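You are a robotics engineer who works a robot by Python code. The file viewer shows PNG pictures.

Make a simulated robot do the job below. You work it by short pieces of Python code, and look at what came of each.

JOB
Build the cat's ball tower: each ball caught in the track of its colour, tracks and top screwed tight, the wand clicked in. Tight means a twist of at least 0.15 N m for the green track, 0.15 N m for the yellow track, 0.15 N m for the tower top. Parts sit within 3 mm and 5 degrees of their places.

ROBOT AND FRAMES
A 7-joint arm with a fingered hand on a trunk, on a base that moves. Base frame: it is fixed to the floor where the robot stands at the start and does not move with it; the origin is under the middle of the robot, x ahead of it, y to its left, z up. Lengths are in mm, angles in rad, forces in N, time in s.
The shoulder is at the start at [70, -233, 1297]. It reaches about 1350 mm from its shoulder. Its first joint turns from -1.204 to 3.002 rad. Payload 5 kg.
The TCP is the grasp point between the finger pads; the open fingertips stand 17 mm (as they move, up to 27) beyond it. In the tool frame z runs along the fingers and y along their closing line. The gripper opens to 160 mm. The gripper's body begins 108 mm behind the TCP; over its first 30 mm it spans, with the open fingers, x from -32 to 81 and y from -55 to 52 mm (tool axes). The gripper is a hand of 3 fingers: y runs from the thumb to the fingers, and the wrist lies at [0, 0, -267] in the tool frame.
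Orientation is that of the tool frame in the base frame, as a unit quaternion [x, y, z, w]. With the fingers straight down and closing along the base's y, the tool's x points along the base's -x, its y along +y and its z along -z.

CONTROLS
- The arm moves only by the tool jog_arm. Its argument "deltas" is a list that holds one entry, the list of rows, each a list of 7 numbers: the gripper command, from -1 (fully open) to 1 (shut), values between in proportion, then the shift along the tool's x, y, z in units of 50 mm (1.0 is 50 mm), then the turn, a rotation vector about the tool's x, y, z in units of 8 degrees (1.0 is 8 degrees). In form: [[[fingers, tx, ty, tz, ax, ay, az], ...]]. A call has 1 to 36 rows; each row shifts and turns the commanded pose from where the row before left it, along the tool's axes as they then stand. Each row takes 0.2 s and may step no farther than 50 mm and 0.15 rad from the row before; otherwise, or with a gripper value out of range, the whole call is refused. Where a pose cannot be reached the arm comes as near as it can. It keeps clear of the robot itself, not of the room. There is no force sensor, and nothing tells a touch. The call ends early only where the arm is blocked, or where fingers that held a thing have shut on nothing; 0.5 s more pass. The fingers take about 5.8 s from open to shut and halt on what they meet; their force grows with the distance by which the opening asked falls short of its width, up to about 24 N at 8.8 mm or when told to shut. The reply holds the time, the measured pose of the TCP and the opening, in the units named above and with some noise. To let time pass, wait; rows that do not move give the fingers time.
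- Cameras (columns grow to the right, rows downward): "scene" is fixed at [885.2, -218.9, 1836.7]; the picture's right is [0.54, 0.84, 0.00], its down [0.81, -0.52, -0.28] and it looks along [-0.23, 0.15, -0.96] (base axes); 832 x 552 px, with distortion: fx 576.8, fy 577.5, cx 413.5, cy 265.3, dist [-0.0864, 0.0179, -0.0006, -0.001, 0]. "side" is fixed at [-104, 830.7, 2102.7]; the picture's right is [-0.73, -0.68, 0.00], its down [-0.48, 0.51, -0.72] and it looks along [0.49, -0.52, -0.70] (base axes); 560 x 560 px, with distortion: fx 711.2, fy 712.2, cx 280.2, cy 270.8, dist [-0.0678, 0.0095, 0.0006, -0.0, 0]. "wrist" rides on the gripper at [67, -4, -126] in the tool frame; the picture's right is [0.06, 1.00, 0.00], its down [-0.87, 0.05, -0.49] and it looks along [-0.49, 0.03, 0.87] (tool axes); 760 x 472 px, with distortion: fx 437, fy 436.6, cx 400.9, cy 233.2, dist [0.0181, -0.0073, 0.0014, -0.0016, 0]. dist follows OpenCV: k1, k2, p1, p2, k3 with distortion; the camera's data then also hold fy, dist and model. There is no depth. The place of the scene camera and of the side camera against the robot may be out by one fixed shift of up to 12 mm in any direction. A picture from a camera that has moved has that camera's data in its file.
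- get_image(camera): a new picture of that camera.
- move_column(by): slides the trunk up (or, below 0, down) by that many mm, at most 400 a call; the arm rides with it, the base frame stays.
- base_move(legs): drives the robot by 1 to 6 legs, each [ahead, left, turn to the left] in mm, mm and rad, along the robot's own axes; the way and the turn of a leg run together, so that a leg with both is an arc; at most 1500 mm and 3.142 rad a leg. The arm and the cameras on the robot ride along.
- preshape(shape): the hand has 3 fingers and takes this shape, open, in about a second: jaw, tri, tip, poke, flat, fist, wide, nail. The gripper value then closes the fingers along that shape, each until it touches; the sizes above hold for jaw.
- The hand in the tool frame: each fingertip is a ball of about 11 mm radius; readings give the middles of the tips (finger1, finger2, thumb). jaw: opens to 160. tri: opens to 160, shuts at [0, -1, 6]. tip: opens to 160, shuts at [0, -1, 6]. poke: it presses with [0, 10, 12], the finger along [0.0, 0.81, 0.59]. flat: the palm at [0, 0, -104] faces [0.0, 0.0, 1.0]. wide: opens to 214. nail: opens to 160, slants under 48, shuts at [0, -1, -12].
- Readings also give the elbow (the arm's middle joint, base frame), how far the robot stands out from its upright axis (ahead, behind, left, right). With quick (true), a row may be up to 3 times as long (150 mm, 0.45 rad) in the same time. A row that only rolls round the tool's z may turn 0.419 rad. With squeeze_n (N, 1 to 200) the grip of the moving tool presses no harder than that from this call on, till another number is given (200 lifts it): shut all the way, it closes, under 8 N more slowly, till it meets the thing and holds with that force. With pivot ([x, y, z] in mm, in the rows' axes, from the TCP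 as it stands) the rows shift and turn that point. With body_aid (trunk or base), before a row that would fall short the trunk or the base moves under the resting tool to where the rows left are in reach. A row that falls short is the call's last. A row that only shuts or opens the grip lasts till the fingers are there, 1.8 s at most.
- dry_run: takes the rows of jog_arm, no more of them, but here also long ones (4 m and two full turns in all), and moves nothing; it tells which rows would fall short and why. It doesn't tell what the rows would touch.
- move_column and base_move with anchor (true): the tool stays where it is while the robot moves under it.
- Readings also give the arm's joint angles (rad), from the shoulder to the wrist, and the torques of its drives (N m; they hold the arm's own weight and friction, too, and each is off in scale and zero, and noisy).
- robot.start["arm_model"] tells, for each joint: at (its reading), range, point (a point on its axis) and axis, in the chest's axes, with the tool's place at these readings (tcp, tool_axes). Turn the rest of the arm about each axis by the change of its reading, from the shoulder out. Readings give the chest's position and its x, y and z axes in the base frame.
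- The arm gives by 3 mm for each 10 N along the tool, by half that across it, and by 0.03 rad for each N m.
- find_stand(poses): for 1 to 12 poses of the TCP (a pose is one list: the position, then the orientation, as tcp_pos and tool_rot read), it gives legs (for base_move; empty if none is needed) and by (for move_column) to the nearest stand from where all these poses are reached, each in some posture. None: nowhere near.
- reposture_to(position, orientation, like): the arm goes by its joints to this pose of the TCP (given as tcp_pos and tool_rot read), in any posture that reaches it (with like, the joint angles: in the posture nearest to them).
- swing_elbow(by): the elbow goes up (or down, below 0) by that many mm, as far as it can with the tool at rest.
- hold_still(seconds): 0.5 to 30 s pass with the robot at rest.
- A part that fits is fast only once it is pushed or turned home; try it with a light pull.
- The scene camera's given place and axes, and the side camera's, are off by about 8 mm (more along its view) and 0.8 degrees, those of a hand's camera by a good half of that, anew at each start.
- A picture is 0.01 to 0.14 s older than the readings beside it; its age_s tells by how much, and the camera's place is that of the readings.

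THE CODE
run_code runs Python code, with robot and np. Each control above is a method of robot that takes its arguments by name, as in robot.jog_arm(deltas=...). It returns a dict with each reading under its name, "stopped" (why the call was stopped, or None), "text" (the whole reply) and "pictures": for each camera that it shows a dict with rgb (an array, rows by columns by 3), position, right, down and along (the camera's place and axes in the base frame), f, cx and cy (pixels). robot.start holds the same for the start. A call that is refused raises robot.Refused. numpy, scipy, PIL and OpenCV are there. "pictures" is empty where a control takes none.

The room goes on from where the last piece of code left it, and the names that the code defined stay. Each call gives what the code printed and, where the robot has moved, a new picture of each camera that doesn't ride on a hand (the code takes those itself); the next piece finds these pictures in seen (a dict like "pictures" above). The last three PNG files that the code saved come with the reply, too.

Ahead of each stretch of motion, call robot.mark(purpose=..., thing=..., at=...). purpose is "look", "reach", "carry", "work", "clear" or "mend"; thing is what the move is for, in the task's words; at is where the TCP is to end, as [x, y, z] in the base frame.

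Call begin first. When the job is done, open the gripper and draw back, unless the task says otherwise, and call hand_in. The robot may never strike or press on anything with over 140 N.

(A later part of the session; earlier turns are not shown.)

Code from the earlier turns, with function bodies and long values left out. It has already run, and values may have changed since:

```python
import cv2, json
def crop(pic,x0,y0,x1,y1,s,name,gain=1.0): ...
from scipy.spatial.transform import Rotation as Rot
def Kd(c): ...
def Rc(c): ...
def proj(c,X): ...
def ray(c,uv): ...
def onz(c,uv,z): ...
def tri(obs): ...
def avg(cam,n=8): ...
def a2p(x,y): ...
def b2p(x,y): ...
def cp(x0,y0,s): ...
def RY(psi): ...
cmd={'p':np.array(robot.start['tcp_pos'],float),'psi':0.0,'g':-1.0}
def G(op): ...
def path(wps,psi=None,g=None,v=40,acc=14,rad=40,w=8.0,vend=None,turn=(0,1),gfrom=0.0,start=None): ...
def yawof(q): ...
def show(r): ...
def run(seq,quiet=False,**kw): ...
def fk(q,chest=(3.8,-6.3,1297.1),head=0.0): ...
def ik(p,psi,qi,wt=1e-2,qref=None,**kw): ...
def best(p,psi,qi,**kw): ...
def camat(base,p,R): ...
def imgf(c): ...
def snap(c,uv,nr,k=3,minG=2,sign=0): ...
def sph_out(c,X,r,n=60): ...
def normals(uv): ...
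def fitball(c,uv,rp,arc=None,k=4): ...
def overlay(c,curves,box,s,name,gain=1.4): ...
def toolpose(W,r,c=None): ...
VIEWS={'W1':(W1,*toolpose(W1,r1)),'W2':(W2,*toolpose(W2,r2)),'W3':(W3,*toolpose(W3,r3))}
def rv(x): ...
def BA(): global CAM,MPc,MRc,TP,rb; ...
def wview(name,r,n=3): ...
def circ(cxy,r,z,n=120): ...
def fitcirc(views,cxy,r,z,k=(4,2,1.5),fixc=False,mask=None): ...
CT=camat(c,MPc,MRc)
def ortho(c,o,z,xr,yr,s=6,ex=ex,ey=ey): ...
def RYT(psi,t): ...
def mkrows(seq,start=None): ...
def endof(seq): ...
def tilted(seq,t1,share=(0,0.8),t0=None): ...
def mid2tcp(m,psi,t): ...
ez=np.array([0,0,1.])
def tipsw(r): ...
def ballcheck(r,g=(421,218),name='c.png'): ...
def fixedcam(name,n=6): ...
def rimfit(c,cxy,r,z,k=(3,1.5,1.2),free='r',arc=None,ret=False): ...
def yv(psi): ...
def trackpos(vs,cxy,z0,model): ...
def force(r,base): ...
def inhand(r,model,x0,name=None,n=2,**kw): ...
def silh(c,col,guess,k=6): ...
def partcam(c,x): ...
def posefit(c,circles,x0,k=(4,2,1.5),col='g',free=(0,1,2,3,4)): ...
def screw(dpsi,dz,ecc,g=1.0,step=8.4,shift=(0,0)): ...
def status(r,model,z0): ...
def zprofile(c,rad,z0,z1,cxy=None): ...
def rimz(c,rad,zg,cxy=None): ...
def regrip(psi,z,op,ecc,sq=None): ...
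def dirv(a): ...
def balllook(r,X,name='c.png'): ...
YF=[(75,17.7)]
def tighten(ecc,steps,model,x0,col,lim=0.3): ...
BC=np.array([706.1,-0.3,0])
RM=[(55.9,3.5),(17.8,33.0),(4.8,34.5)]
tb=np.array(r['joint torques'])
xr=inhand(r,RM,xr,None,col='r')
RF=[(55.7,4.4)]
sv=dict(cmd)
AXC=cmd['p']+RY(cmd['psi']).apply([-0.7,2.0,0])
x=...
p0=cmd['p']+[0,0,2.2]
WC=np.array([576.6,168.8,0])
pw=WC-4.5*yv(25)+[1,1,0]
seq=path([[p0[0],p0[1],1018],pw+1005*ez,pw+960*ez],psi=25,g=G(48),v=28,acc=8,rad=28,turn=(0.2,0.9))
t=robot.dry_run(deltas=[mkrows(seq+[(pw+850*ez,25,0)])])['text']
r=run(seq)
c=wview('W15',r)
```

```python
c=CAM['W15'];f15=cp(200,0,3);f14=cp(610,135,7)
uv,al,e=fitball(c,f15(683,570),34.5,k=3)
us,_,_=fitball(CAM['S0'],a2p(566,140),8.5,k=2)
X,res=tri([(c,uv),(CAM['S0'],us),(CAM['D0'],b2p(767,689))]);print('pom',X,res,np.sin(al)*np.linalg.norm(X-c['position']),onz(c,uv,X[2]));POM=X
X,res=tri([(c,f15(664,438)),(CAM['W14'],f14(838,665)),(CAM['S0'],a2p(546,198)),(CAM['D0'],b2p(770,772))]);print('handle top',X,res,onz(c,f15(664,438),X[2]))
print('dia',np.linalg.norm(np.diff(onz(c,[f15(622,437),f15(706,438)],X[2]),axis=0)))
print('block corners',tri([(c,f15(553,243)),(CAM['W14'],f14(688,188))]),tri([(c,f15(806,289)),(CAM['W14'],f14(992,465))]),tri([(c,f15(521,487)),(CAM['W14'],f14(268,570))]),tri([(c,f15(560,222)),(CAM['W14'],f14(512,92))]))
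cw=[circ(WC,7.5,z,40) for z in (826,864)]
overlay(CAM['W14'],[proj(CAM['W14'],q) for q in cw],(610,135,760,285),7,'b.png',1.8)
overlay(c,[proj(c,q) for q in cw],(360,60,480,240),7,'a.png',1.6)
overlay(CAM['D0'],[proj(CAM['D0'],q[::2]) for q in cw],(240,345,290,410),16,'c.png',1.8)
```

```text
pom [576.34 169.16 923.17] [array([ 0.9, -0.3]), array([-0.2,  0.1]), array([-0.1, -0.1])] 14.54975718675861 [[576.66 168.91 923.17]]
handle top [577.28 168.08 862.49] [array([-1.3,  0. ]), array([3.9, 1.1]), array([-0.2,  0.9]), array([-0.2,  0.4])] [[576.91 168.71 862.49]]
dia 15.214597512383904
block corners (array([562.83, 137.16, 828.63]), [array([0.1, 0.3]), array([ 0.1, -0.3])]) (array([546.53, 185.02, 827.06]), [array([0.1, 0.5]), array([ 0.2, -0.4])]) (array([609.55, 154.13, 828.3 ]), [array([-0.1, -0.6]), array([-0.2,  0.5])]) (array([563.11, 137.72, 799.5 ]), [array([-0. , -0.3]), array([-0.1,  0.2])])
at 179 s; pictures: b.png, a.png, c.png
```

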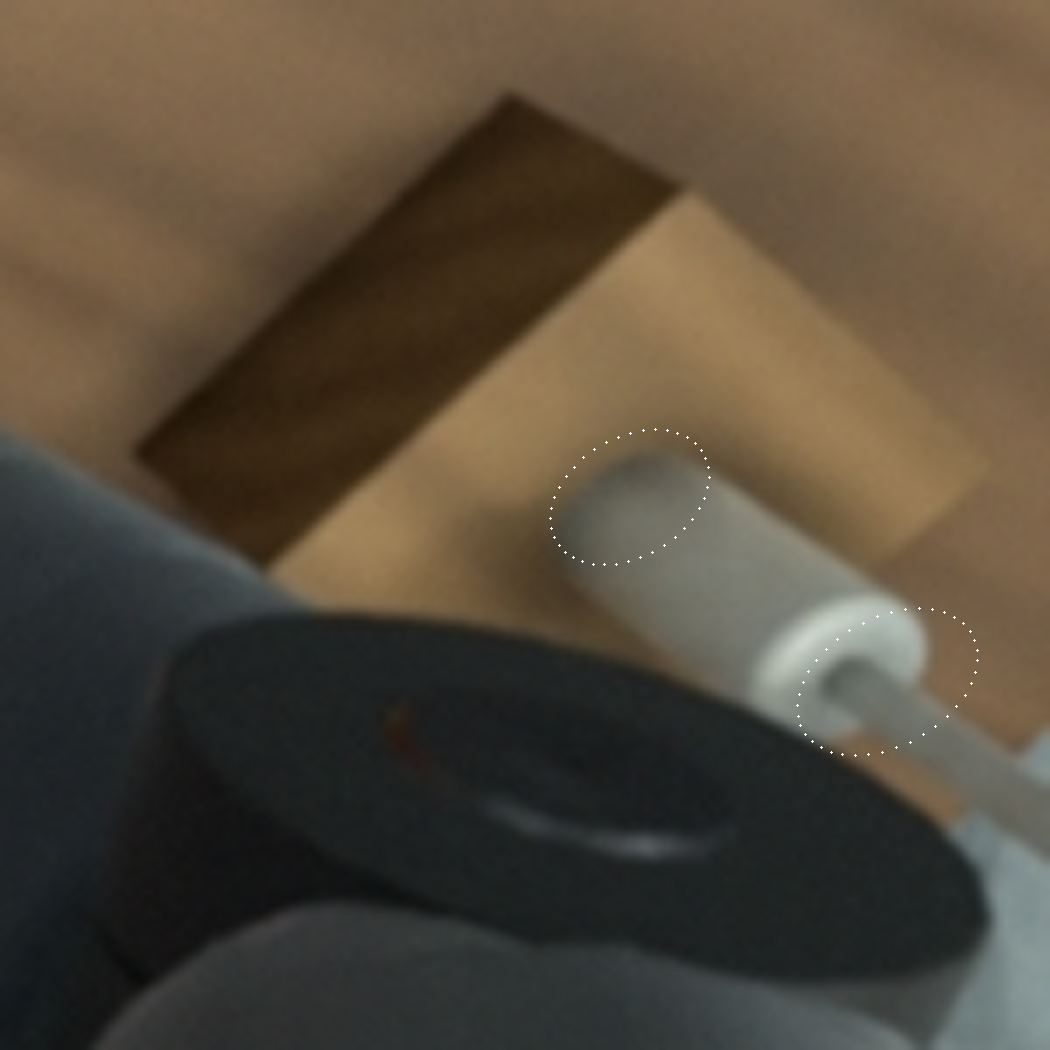

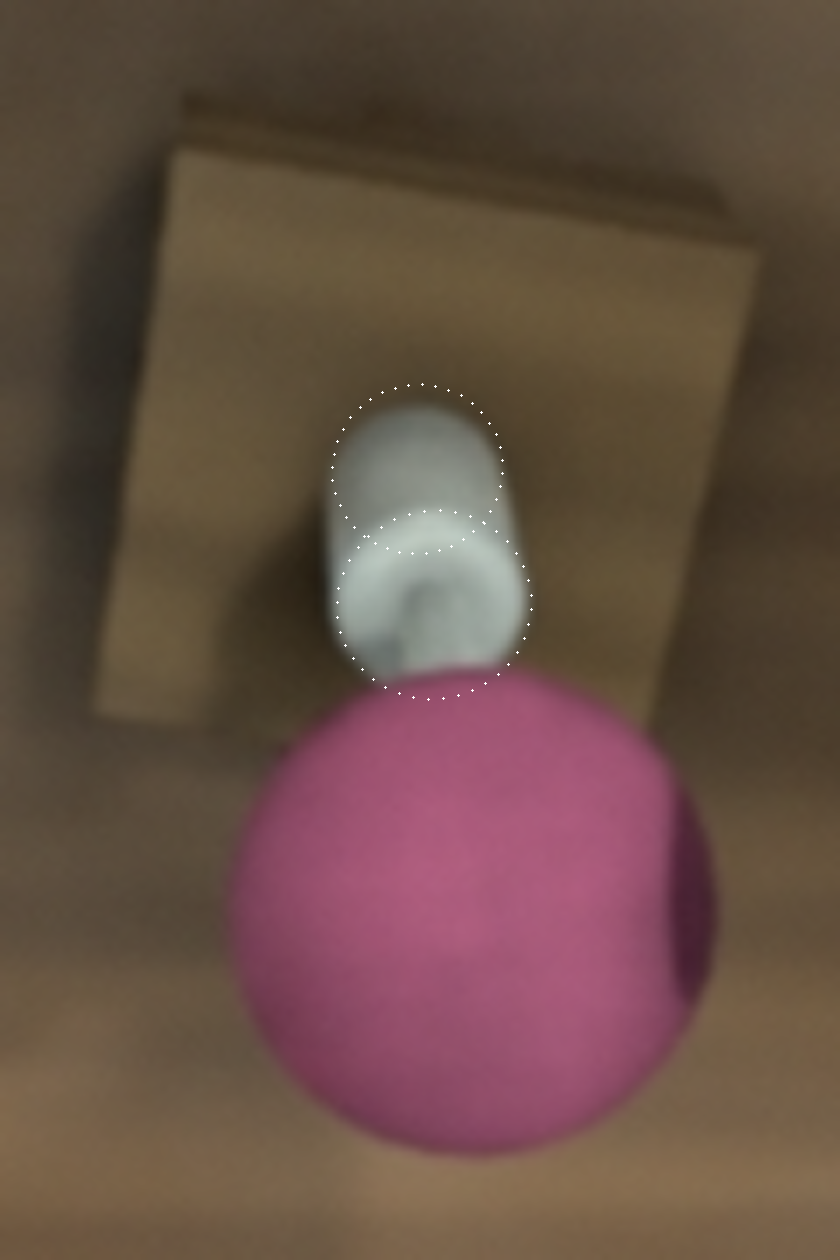

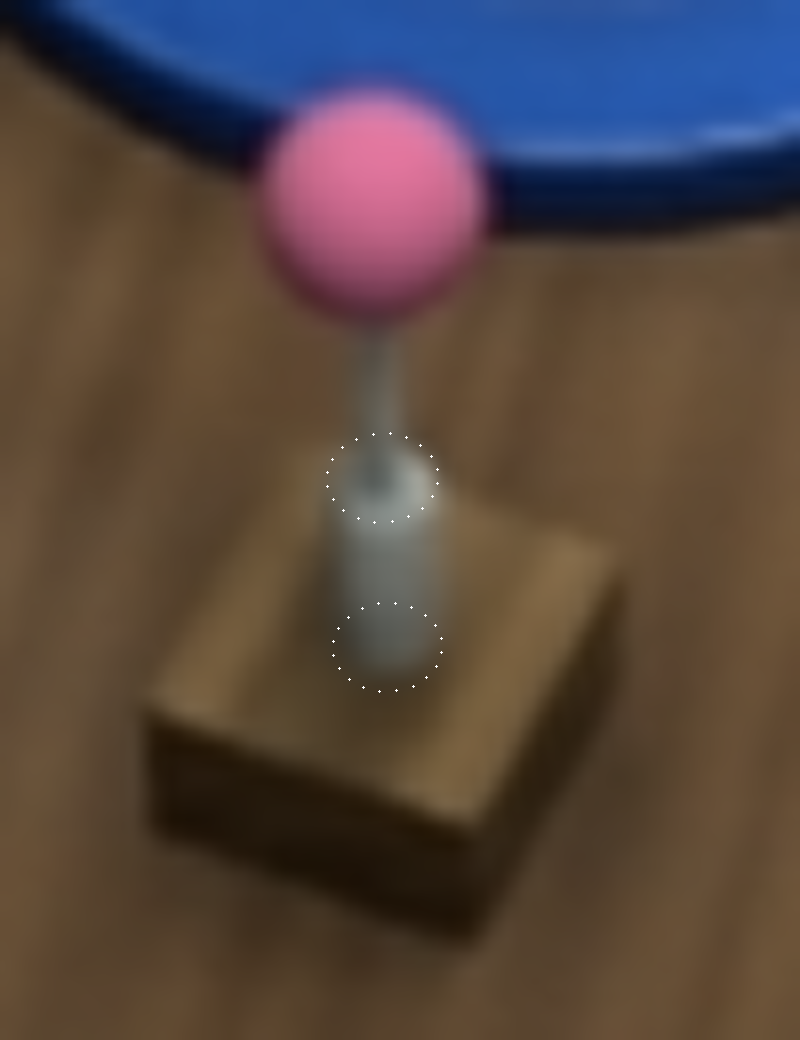

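```python
off=VIEWS['W15'][1]-cmd['p']
WC=np.array([577.1,168.7,0])
pw=WC-RY(25).apply([-0.5,3.5,0])+853.5*ez-off
seq=path([pw+95*ez,pw],g=G(22),v=14,acc=6,rad=5,vend=2.5,gfrom=0.55)
print(len(seq));r=run(seq)
c=wview('W16',r)
cw=[circ(WC,8,z,40) for z in (829,860.5)]
overlay(c,[proj(c,q) for q in cw]+[sph_out(c,POM,14.7)],(260,100,600,472),3,'c.png',1.8)
```

```text
12
t 181.4 stop None tcp [577.7, 165.1, 855.0] cmd [580.  167.9 854.1] 25.0 ypr [25.41 -0.03 -0.11] gap 20.6
   tips [[15.2, 20.0, 6.5], [-15.2, 21.3, 6.6], [-0.7, -23.1, 4.9]] q [-0.698, 2.14, 0.154, 2.318, -0.833, -0.068, 1.525] tau [28.38, 23.44, 10.87, -1.65, -0.1, 0.03, 0.03]
W16 pose-cmd [-2.36 -2.34  0.94]
at 181 s; pictures: scene, side, c.png
```

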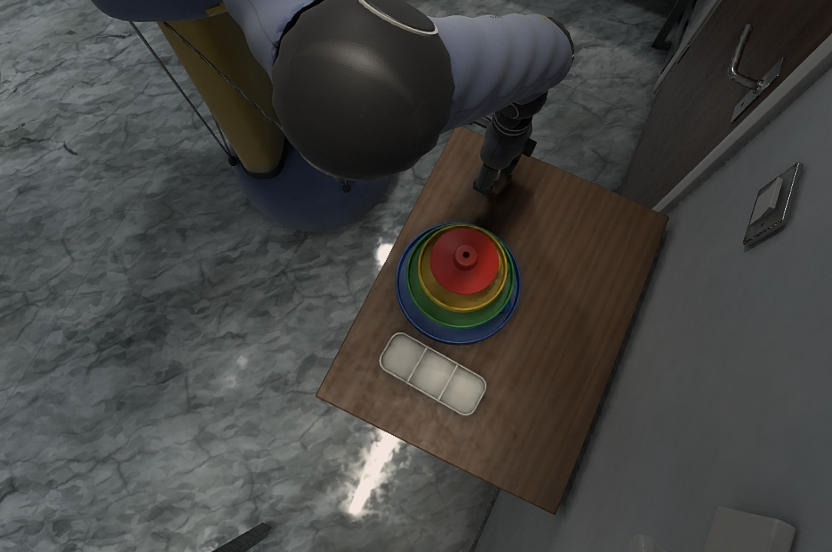

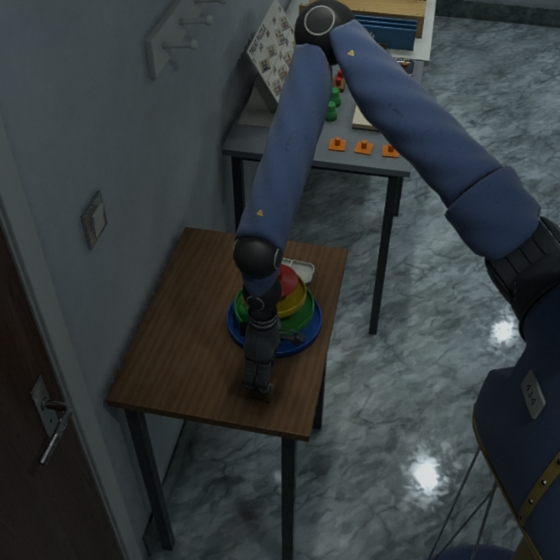

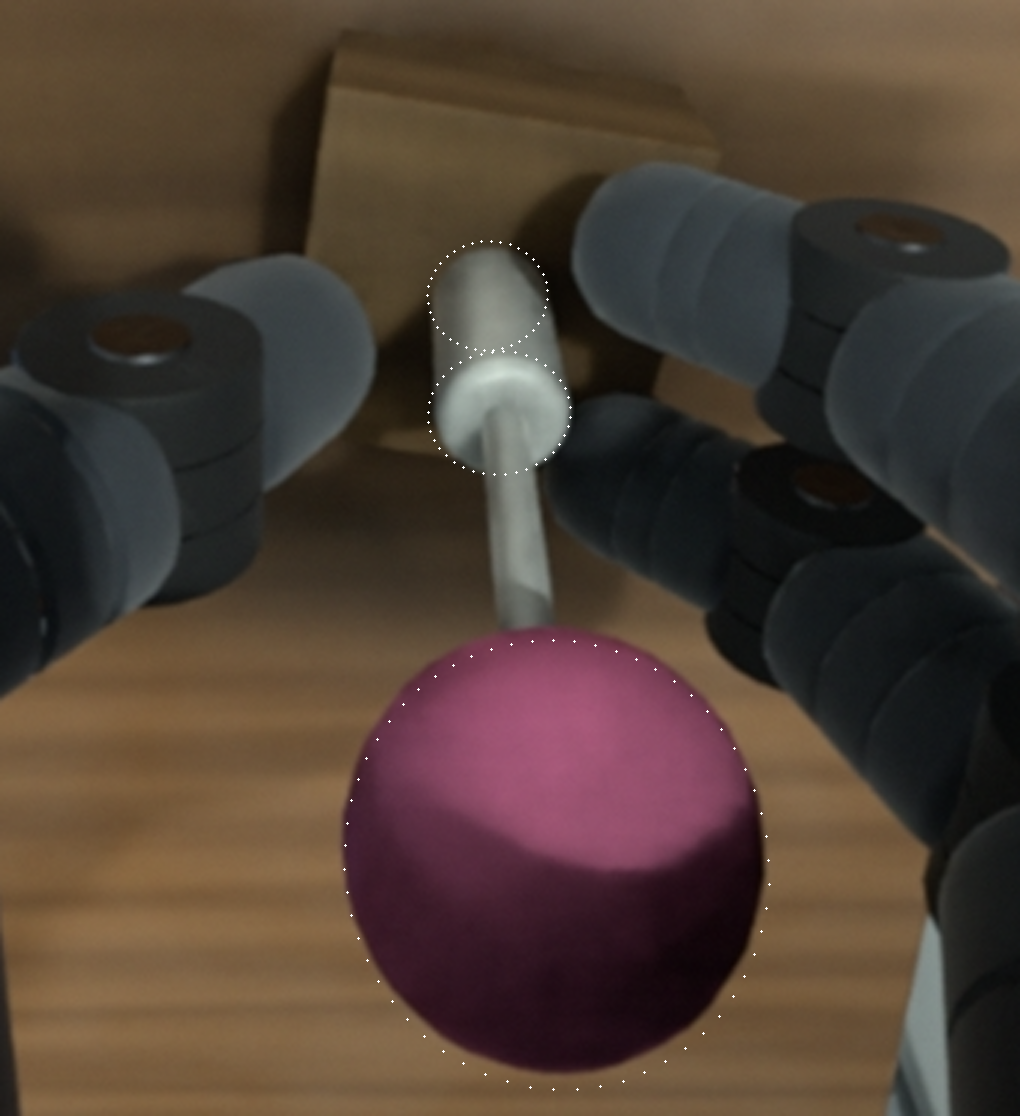

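```python
def pomtool(c,g=(444,380)):
    C=camat(c,MPc,MRc);uv,al,e=fitball(C,g,72,k=12);uv,al,e=fitball(C,uv,al*437/(ray(C,uv)[0]@C['along'])**1.5,k=4)
    return uv,MPc+ray(C,uv)[0]*14.8/np.sin(al),e
print(pomtool(c));pom0=pomtool(c)[1]
r=run([(cmd['p']-0.8*ez,25,G(22)),(cmd['p']-0.8*ez,25,1.0)],squeeze_n=9)
c=wview('W17',r);print(pomtool(c))
overlay(c,[proj(c,q) for q in cw]+[sph_out(CT,t,10.4) for t in r['fingertips']],(260,100,600,472),3,'c.png',1.8)
```

```text
(array([442.95, 378.65]), array([ -0.21,   3.51, -66.94]), np.float64(0.16478404518392076))
t 183.0 stop None tcp [577.6, 164.9, 854.5] cmd [580.  167.9 853.3] 25 ypr [25.41 -0.03 -0.11] gap 0.5
   tips [[15.1, 9.5, 5.5], [-14.8, 12.0, 6.2], [-0.2, -12.3, 4.9]] q [-0.7, 2.14, 0.152, 2.318, -0.831, -0.07, 1.524] tau [30.51, 23.03, 11.95, -0.89, -0.03, 0.31, -0.24]
W17 pose-cmd [-2.14 -2.75  0.54]
(array([446.56, 381.42]), array([  1.04,   3.97, -68.79]), np.float64(0.42894370145707783))
at 183 s; pictures: scene, side, c.png
```

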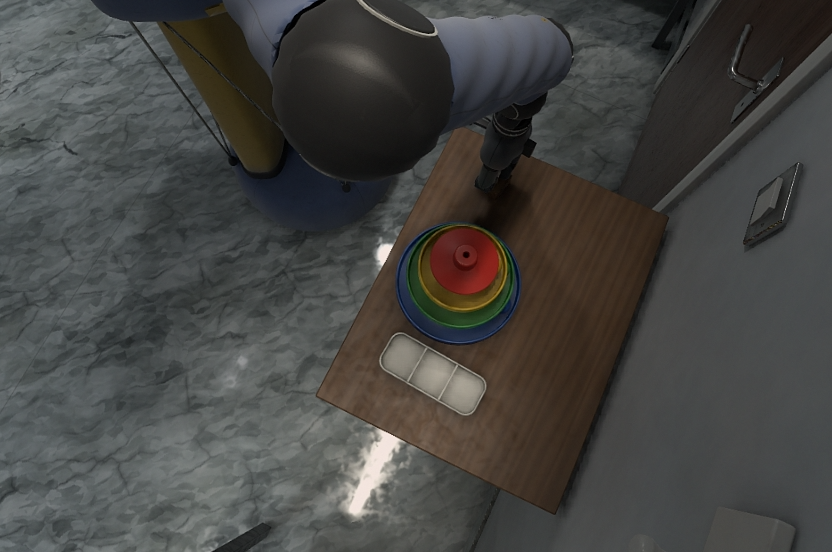

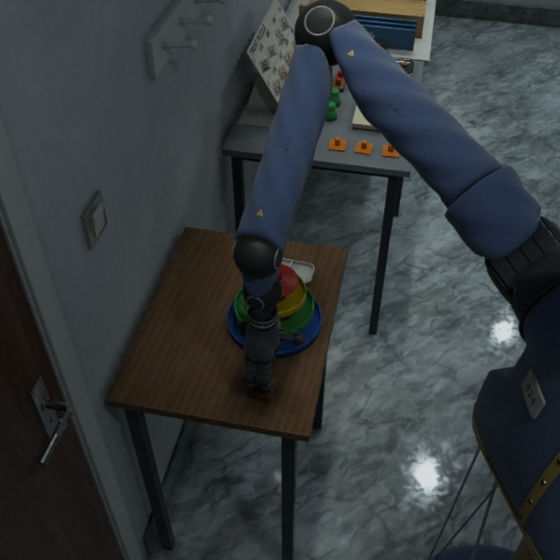

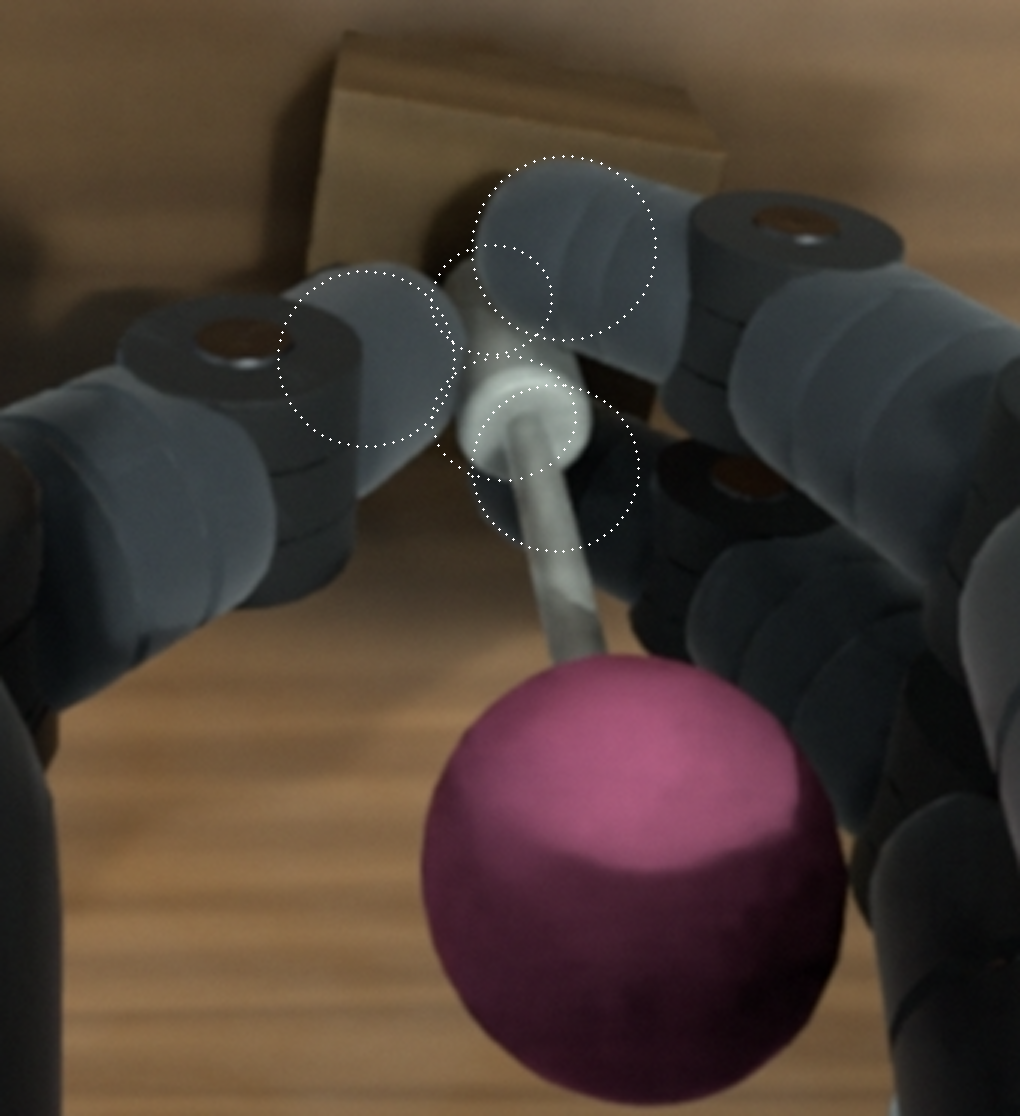

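```python
def pomtool(c):
    im=imgf(c);m=((im[...,0]>1.45*im[...,1]+3)&(im[...,2]>1.08*im[...,1]+1)).astype(np.uint8)
    m=cv2.morphologyEx(m,cv2.MORPH_OPEN,np.ones((5,5),np.uint8));n,l,st,ce=cv2.connectedComponentsWithStats(m);i=1+st[1:,4].argmax()
    C=camat(c,MPc,MRc);uv,al,e=fitball(C,ce[i]-[1,3],72,k=10)
    for _ in range(2): uv,al,e=fitball(C,uv,al*437/(ray(C,uv)[0]@C['along'])**1.5,k=4)
    return uv,MPc+ray(C,uv)[0]*14.8/np.sin(al),round(e,2)
print(pomtool(CAM['W16']),pomtool(CAM['W17']))
robot.mark(purpose='carry',thing='wand',at=[708,-5,1000])
p0=cmd['p']-1.9*yv(25)+RY(25).apply([0.3,0,0])
r=run([((p0+cmd['p'])/2,25,1.0),(p0,25,1.0),(p0+1*ez,25,1.0),(p0+3*ez,25,1.0),(p0+6*ez,25,1.0)])
c=wview('W18',r);print(pomtool(c))
overlay(c,[],(260,100,600,472),3,'c.png',1.8)
```

```text
(array([442.95, 378.65]), array([ -0.21,   3.51, -66.94]), np.float64(0.16)) (array([469.14, 388.46]), array([ -1.56,   9.18, -68.07]), np.float64(0.17))
t 184.4 stop None tcp [579.0, 164.1, 859.6] cmd [580.5 166.  859.3] 25 ypr [25.41 -0.03 -0.11] gap 0.2
   tips [[15.1, 9.5, 5.5], [-14.8, 12.0, 6.2], [-0.2, -12.3, 4.9]] q [-0.679, 2.135, 0.145, 2.323, -0.841, -0.061, 1.522] tau [28.3, 24.39, 12.17, -1.42, -0.18, 0.3, -0.02]
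W18 pose-cmd [-1.72 -2.3  -0.12]
(array([466.72, 386.34]), array([ -1.01,   8.59, -68.01]), np.float64(0.16))
at 184 s; pictures: scene, side, c.png
```

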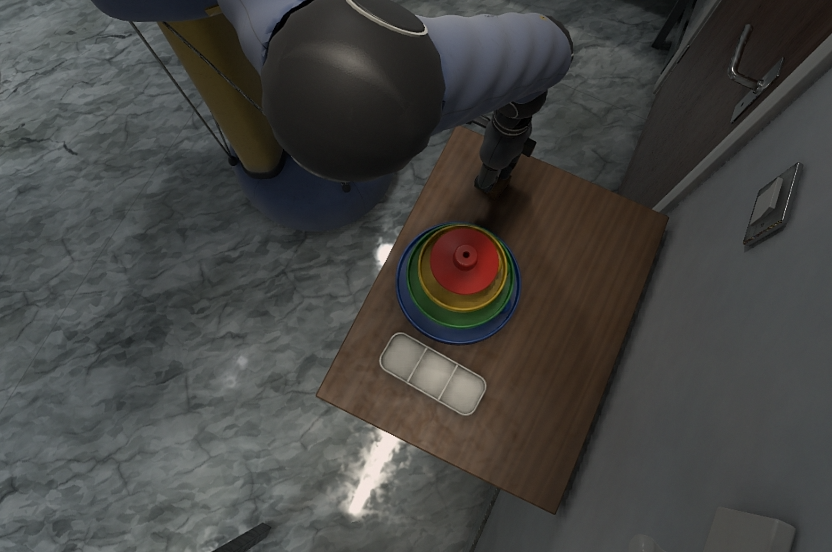

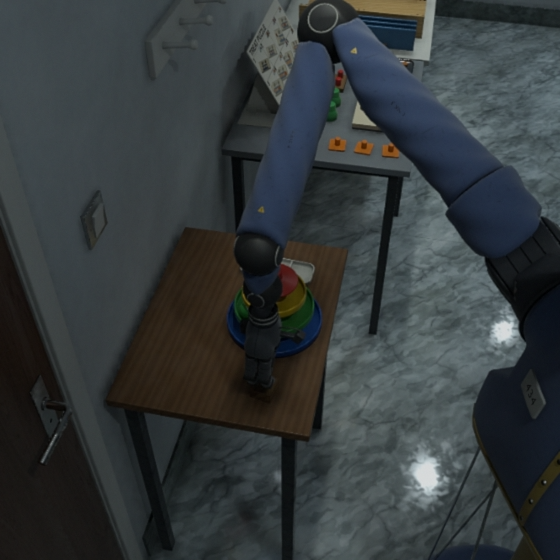

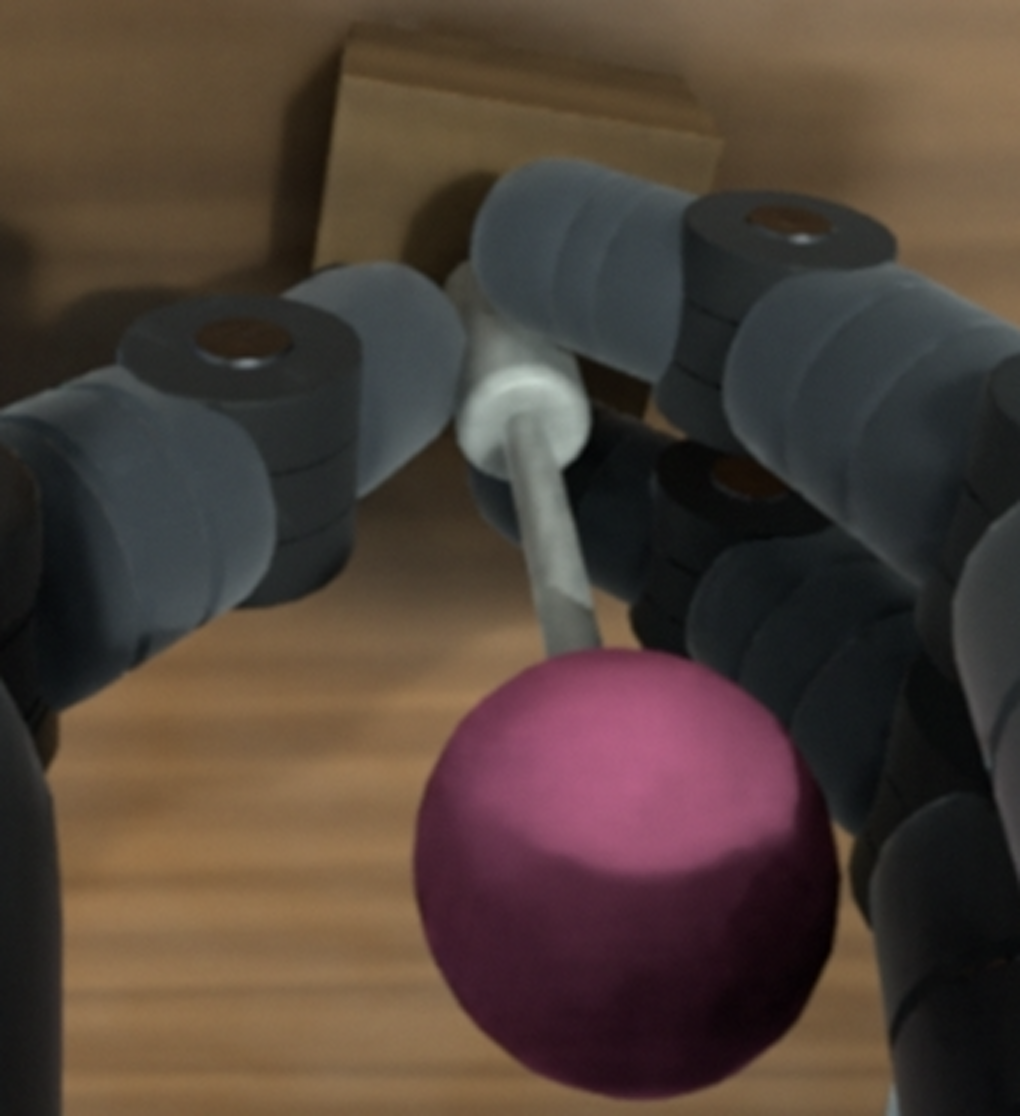

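```python
def track(c0,c1,box):
    x0,y0,x1,y1=box;a=cv2.cvtColor(imgf(c0),cv2.COLOR_RGB2GRAY);b=cv2.cvtColor(imgf(c1),cv2.COLOR_RGB2GRAY)
    up=lambda z:cv2.resize(z,None,fx=4,fy=4,interpolation=cv2.INTER_CUBIC)
    m=cv2.matchTemplate(up(b[y0-10:y1+10,x0-10:x1+10]),up(a[y0:y1,x0:x1]),cv2.TM_CCOEFF_NORMED);j,i=np.unravel_index(m.argmax(),m.shape);return (i-40)/4,(j-40)/4
BX={'f1':(500,166,550,188),'th':(315,204,370,228),'f2':(492,250,530,272)}
print({k:track(CAM['W17'],CAM['W18'],b) for k,b in BX.items()})
p0=cmd['p'].copy()
r=run([(p0+z*ez,25,1.0) for z in (2,4,6)])
c=wview('W19',r);pm=pomtool(c);print(pm);tr={k:track(CAM['W18'],c,b) for k,b in BX.items()};print(tr)
overlay(c,[],(260,100,600,472),3,'b.png',1.8)
if not r['stopped'] and np.linalg.norm(pm[0]-[466.7,386.3])<4 and all(abs(v[0])<=1.0 for v in tr.values()):
    pt=np.array([707.2,1.2,0])-RY(25).apply([-0.8,3.6,0])
    seq=path([[p0[0],p0[1],1020],pt+1052*ez+[-30,40,0],pt+1045*ez,pt+1030*ez],v=22,acc=4,rad=40,vend=3)
    print(len(seq));t=robot.dry_run(deltas=[mkrows(seq)])['text'];assert t.startswith('every'),t
    r=run(seq);tb=np.array(r['joint torques'])
    c=wview('W20',r,5);print(pomtool(c),{k:track(CAM['W18'],c,b) for k,b in BX.items()})
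    overlay(c,[],(260,60,600,472),3,'c.png',1.8)
    fixedcam('S7');fixedcam('D7',10);overlay(CAM['D7'],[],(240,205,310,300),12,'a.png',2.2)
```

```text
{'f1': (np.float64(-2.0), np.float64(-0.25)), 'th': (np.float64(-0.25), np.float64(0.0)), 'f2': (np.float64(-1.5), np.float64(0.25))}
t 185.3 stop None tcp [579.5, 163.7, 865.1] cmd [580.5 166.  865.3] 25 ypr [25.41 -0.03 -0.11] gap 0.2
   tips [[15.1, 9.5, 5.5], [-14.8, 12.0, 6.2], [-0.2, -12.3, 4.9]] q [-0.663, 2.135, 0.141, 2.325, -0.848, -0.052, 1.524] tau [28.77, 24.97, 13.16, -1.83, -0.21, 0.26, -0.03]
W19 pose-cmd [-0.98 -2.85  0.23]
(array([469.66, 386.55]), array([ -1.05,   9.23, -68.  ]), np.float64(0.2))
{'f1': (np.float64(0.0), np.float64(0.0)), 'th': (np.float64(0.0), np.float64(0.0)), 'f2': (np.float64(0.0), np.float64(0.0))}
24
t 190.3 stop None tcp [708.4, -4.6, 1029.9] cmd [ 708.    -2.4 1030. ] 25.0 ypr [25.54 -0.27 -0.17] gap 1.0
   tips [[15.7, 9.0, 4.0], [-14.8, 12.0, 6.2], [0.2, -11.8, 3.7]] q [0.257, 2.136, -0.534, 2.213, -1.061, 0.291, 1.045] tau [11.45, 37.45, 14.37, -5.71, -0.29, 0.13, 0.03]
W20 pose-cmd [ 0.63 -1.69 -0.59]
(array([474.88, 394.88]), array([ -3.4 ,  10.68, -68.1 ]), np.float64(0.17)) {'f1': (np.float64(1.0), np.float64(0.75)), 'th': (np.float64(2.0), np.float64(0.25)), 'f2': (np.float64(0.75), np.float64(0.25))}
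at 190 s; pictures: scene, side, b.png, c.png, a.png
```

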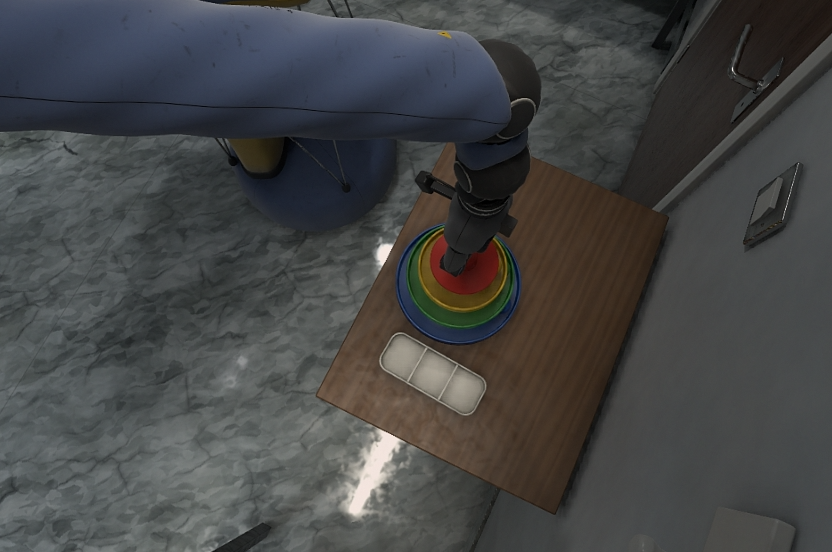

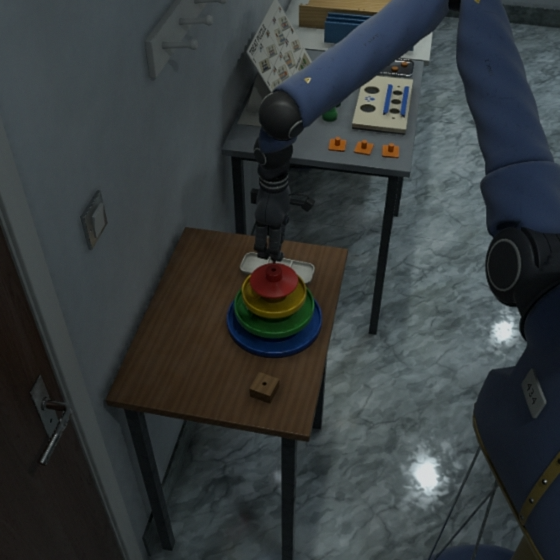

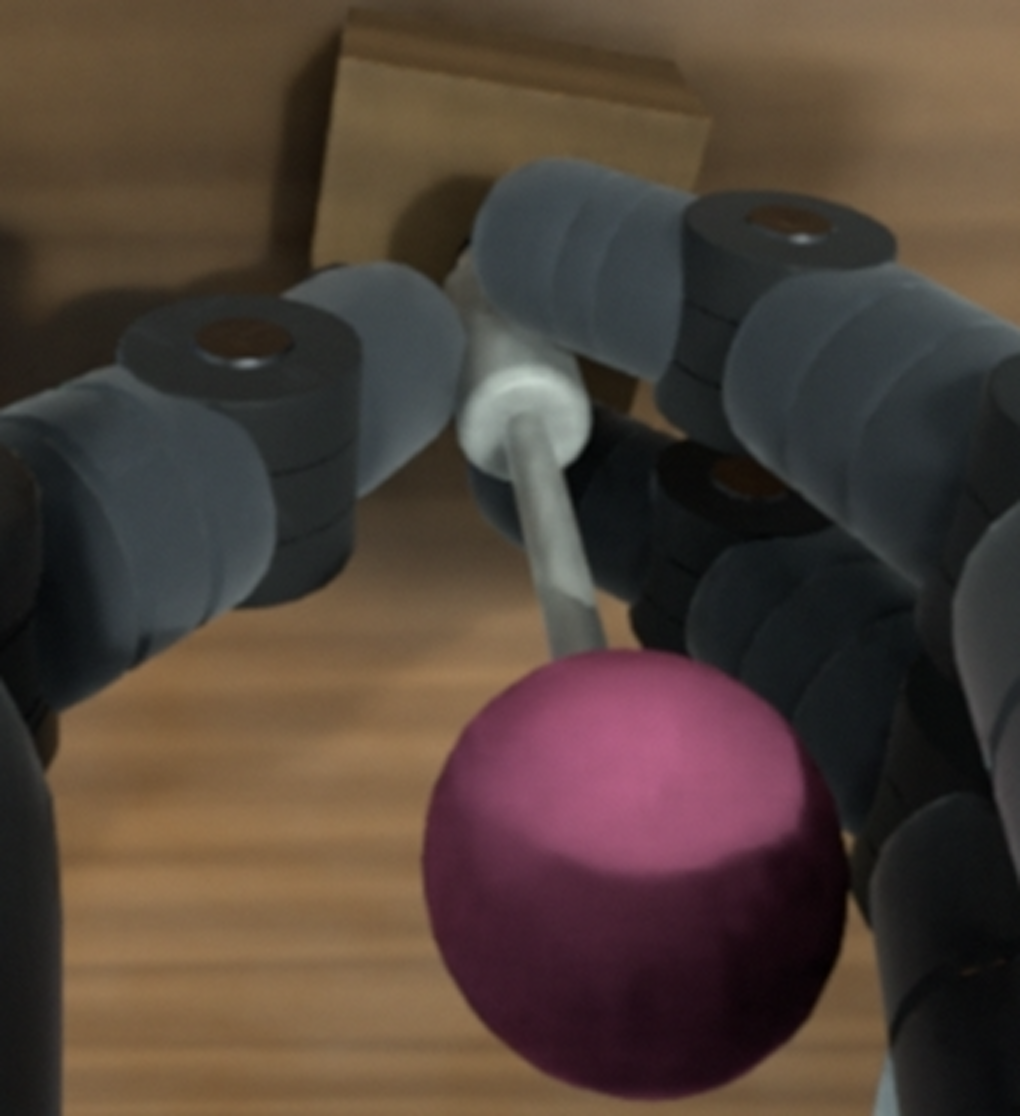

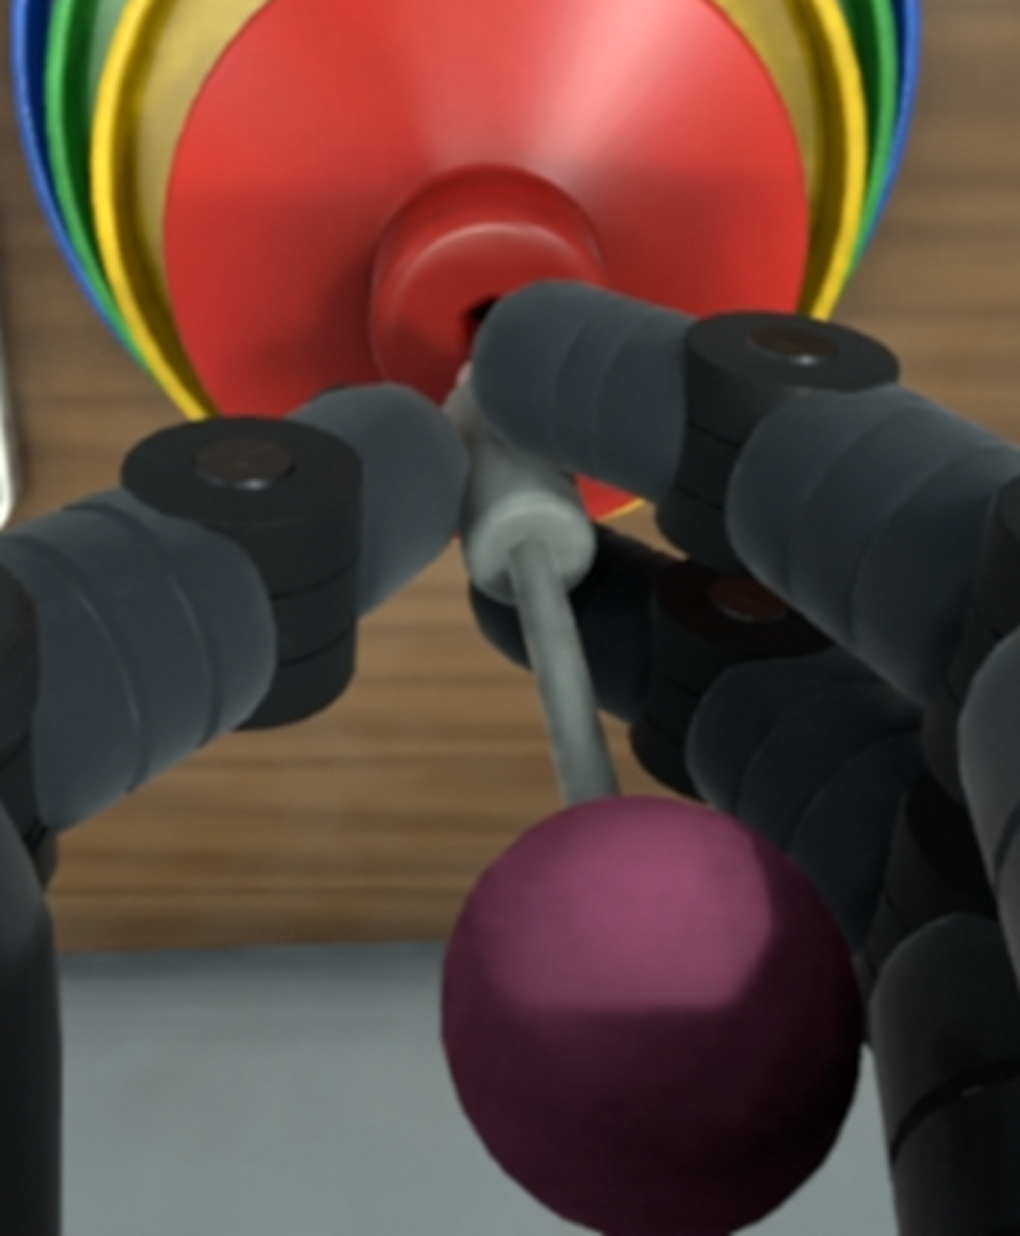

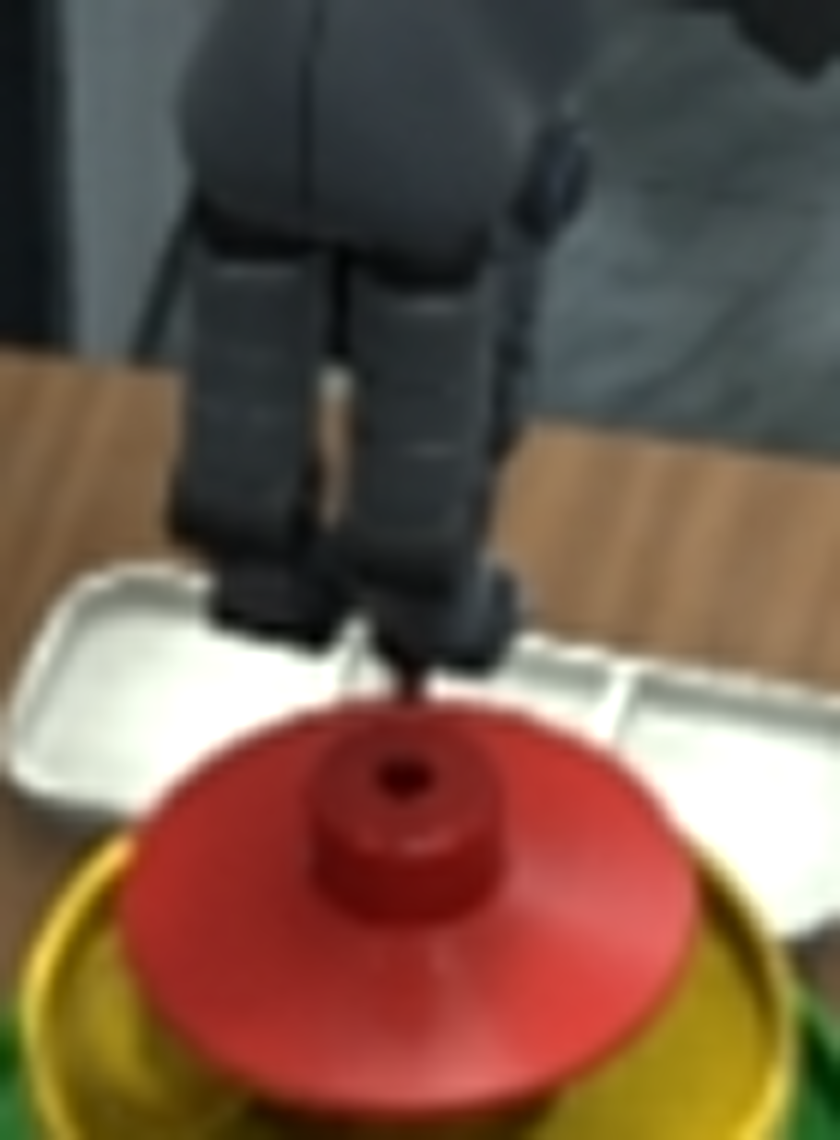

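```python
def toolcam(c):
    F=np.diag([1,-1,-1.]);return camat(c,F@MPc,F@MRc)
def handletop(c,g,z):
    C=toolcam(c);x0=onz(C,g,-z)[0];x,e,n=rimfit(C,x0,7.6,-z,k=(2.5,2,1.5));return np.array([x[0],-x[1],z]),x[2],e,n
def wandaxis(c,g):
    pm=pomtool(c)[1];h=handletop(c,g,pm[2]+62.0);return pm,h
for v,g in [('W16',(427.3,238)),('W18',(434,240.5)),('W20',(436.7,242.3))]:
    pm,h=wandaxis(CAM[v],g);print(v,pm,h,np.degrees((pm-h[0])[:2]/62), onz(toolcam(CAM[v]),g,-h[0][2]))
c=wview('W21',r,5);pm,h=wandaxis(c,(436.7,242.3));print(pm,h)
print(rimfit(c,BC,55.8,941.8),rimfit(c,BC,75.8,909.8))
p,R=VIEWS['W21'][1:];x0=R.T@(BC+938.3*ez-p);print(x0,R[:,2])
x,e,cc=posefit(c,RM[:1],[*x0,0,0],col='r',free=(0,1,2));print(x,e,p+R@x[:3])
d=(h[0]-pm)/np.linalg.norm(h[0]-pm)
def ring(cn,r): 
    return circ(cn[:2],r,cn[2],36)
CT=camat(c,MPc,MRc)
overlay(c,[proj(cc,circ((0,0),a,b,60)) for a,b in RM]+[proj(CT,ring(h[0],7.6)),proj(CT,ring(h[0]+29*d,7.6)),proj(CT,ring(h[0]+45*d,4))],(370,100,490,290),7,'c.png',2)
tip=p+R@(h[0]+45*d);print('tip',tip)
overlay(CAM['D7'],[proj(CAM['D7'],ring(tip,4)[::3]),proj(CAM['D7'],ring(p+R@(h[0]+30*d),7)[::3]),proj(CAM['D7'],ring(BC+972.8*ez,4.8)[::3])],(258,245,290,285),25,'a.png',2.2)
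```

```text
W16 [ -0.21   3.51 -66.94] (array([-1.43,  3.62, -4.94]), np.float64(7.567433139150002), 0.24, 127) [ 1.13 -0.11] [[-1.23 -3.6   4.94]]
W18 [ -1.01   8.59 -68.01] (array([-1.74,  5.83, -6.01]), np.float64(7.540150043239017), 0.15, 122) [0.68 2.56] [[-1.45 -5.83  6.01]]
W20 [ -3.4   10.68 -68.1 ] (array([-2.32,  6.43, -6.1 ]), np.float64(7.5147286685376775), 0.25, 115) [-1.    3.93] [[-2.04 -6.8   6.1 ]]
W21 pose-cmd [ 0.63 -1.69 -0.59]
[ -3.39  10.68 -68.1 ] (array([-2.32,  6.41, -6.1 ]), np.float64(7.507897041604655), 0.26, 121)
(array([706.74,   0.31,  55.72]), 0.13, 105) (array([707.09,   0.32,  74.83]), 0.17, 98)
[ 0.81  4.96 91.09] [ 0. -0. -1.]
[-0.52  5.39 92.38  0.    0.  ] 0.1093249302561361 [707.12   0.66 937.01]
tip [708.74  -0.57 990.61]
at 190 s; pictures: c.png, a.png
```

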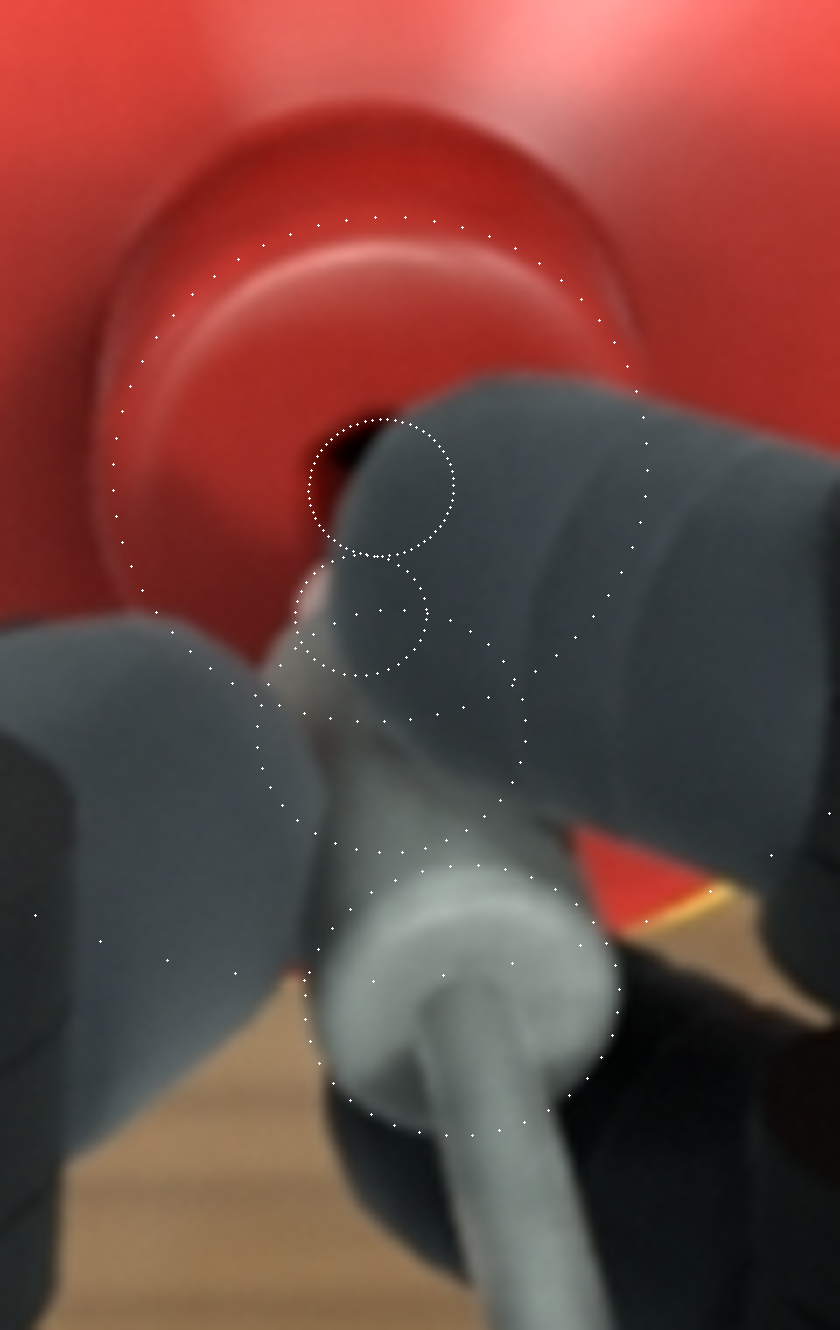

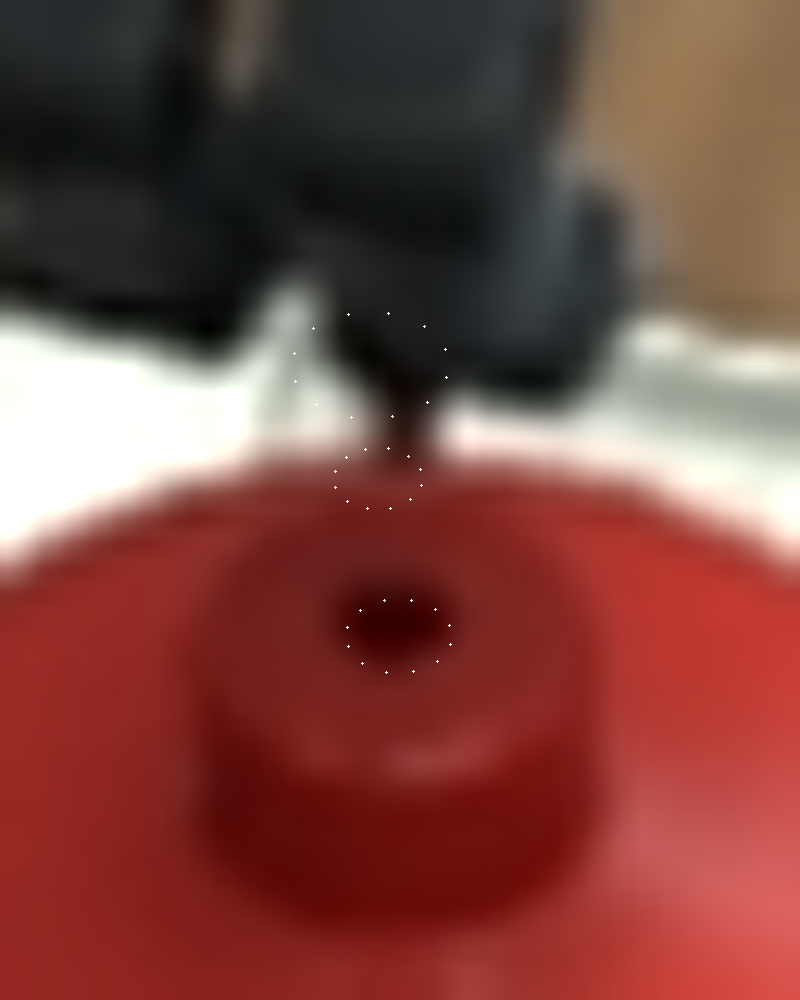

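```python
def RYT(psi,t):
    t=np.atleast_1d(np.array(t,float));return RY(psi)*Rot.from_rotvec(np.radians([t[0],t[1] if len(t)>1 else 0,0]))
def wandstate(c,g):
    pm,h=wandaxis(c,g);ht=h[0]+[0.85,-0.05,-1.5];d=(ht-pm)/np.linalg.norm(ht-pm);return ht,d,ht+45.5*d,pm
ht,d,tp,pm=wandstate(c,(436.7,242.3));print(ht,d,tp)
dn=R.T@np.array([0,0,-1.]);TL=np.degrees(np.cross(d,dn))[:2];print(TL)
HOLE=np.array([707.0,0.4,972.6]);off=p-cmd['p']
Rn=R@rv([*TL,0]);pt=HOLE+4.5*ez-Rn@tp-off;print(pt)
p0=cmd['p'].copy()
seq=[(p0+(pt-p0)*u,25,1.0,TL*u) for u in (0.15,0.4,0.65,0.87,1.0)]
r=run(seq)
def wandlook(r,name='c.png'):
    global ht,d,tp,pm,p,R,c
    c=wview('tmp',r,3);p,R=VIEWS.pop('tmp')[1:];CT=camat(c,MPc,MRc)
    pm1=pomtool(c)[1];g=proj(CT,ht-[0.85,0,-1.5]+[0,0,pm1[2]-pm[2]])[0]
    ht,d,tp,pm=wandstate(c,g);hx=rimfit(c,HOLE,55.8,941.8,k=(5,2,1.5),free='z')
    print('   pom',pm,'handle',ht,'lean',np.degrees((R@d)[:2]),'tip',p+R@tp,'pom z',round((p+R@pm)[2],1),'disc',hx,'F',force(r,tb))
    overlay(c,[proj(c,circ(hx[0],a,hx[0][2]-3.5+b,60)) for a,b in RM]+[proj(CT,ring(ht,7.6)),proj(CT,ring(ht+29*d,7.6)),proj(CT,ring(tp,4))],(370,100,490,290),7,name,2)
    fixedcam('D7',6);overlay(CAM['D7'],[proj(CAM['D7'],ring(p+R@tp,4)[::3])],(258,245,290,285),25,'a.png',2.4)
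wandlook(r)
```

```text
[-1.47  6.36 -7.6 ] [ 0.03 -0.07  1.  ] [-0.04  3.12 37.76]
[-4.36 -1.71]
[ 707.76   -3.67 1015.11]
t 191.6 stop None tcp [708.3, -6.1, 1016.2] cmd [ 707.8   -3.7 1015.1] 25 ypr [25.53  0.23  4.65] gap 1.0
   tips [[15.7, 9.0, 4.0], [-14.8, 12.0, 6.2], [0.2, -11.8, 3.7]] q [0.349, 2.128, -0.656, 2.218, -0.979, 0.279, 1.012] tau [9.32, 38.23, 14.02, -6.4, 0.12, 0.33, -0.09]
tmp pose-cmd [ 0.14 -1.6   1.14]
   pom [ -3.44  10.66 -68.08] handle [-1.51  6.37 -7.58] lean [-0.14  0.15] tip [706.44   0.61 978.83] pom z 1085.0 disc (array([706.67,  -0.06, 942.77]), 0.22, 110) F [ 0.05 -0.78  0.93 -0.11]
at 192 s; pictures: scene, side, c.png, a.png
```

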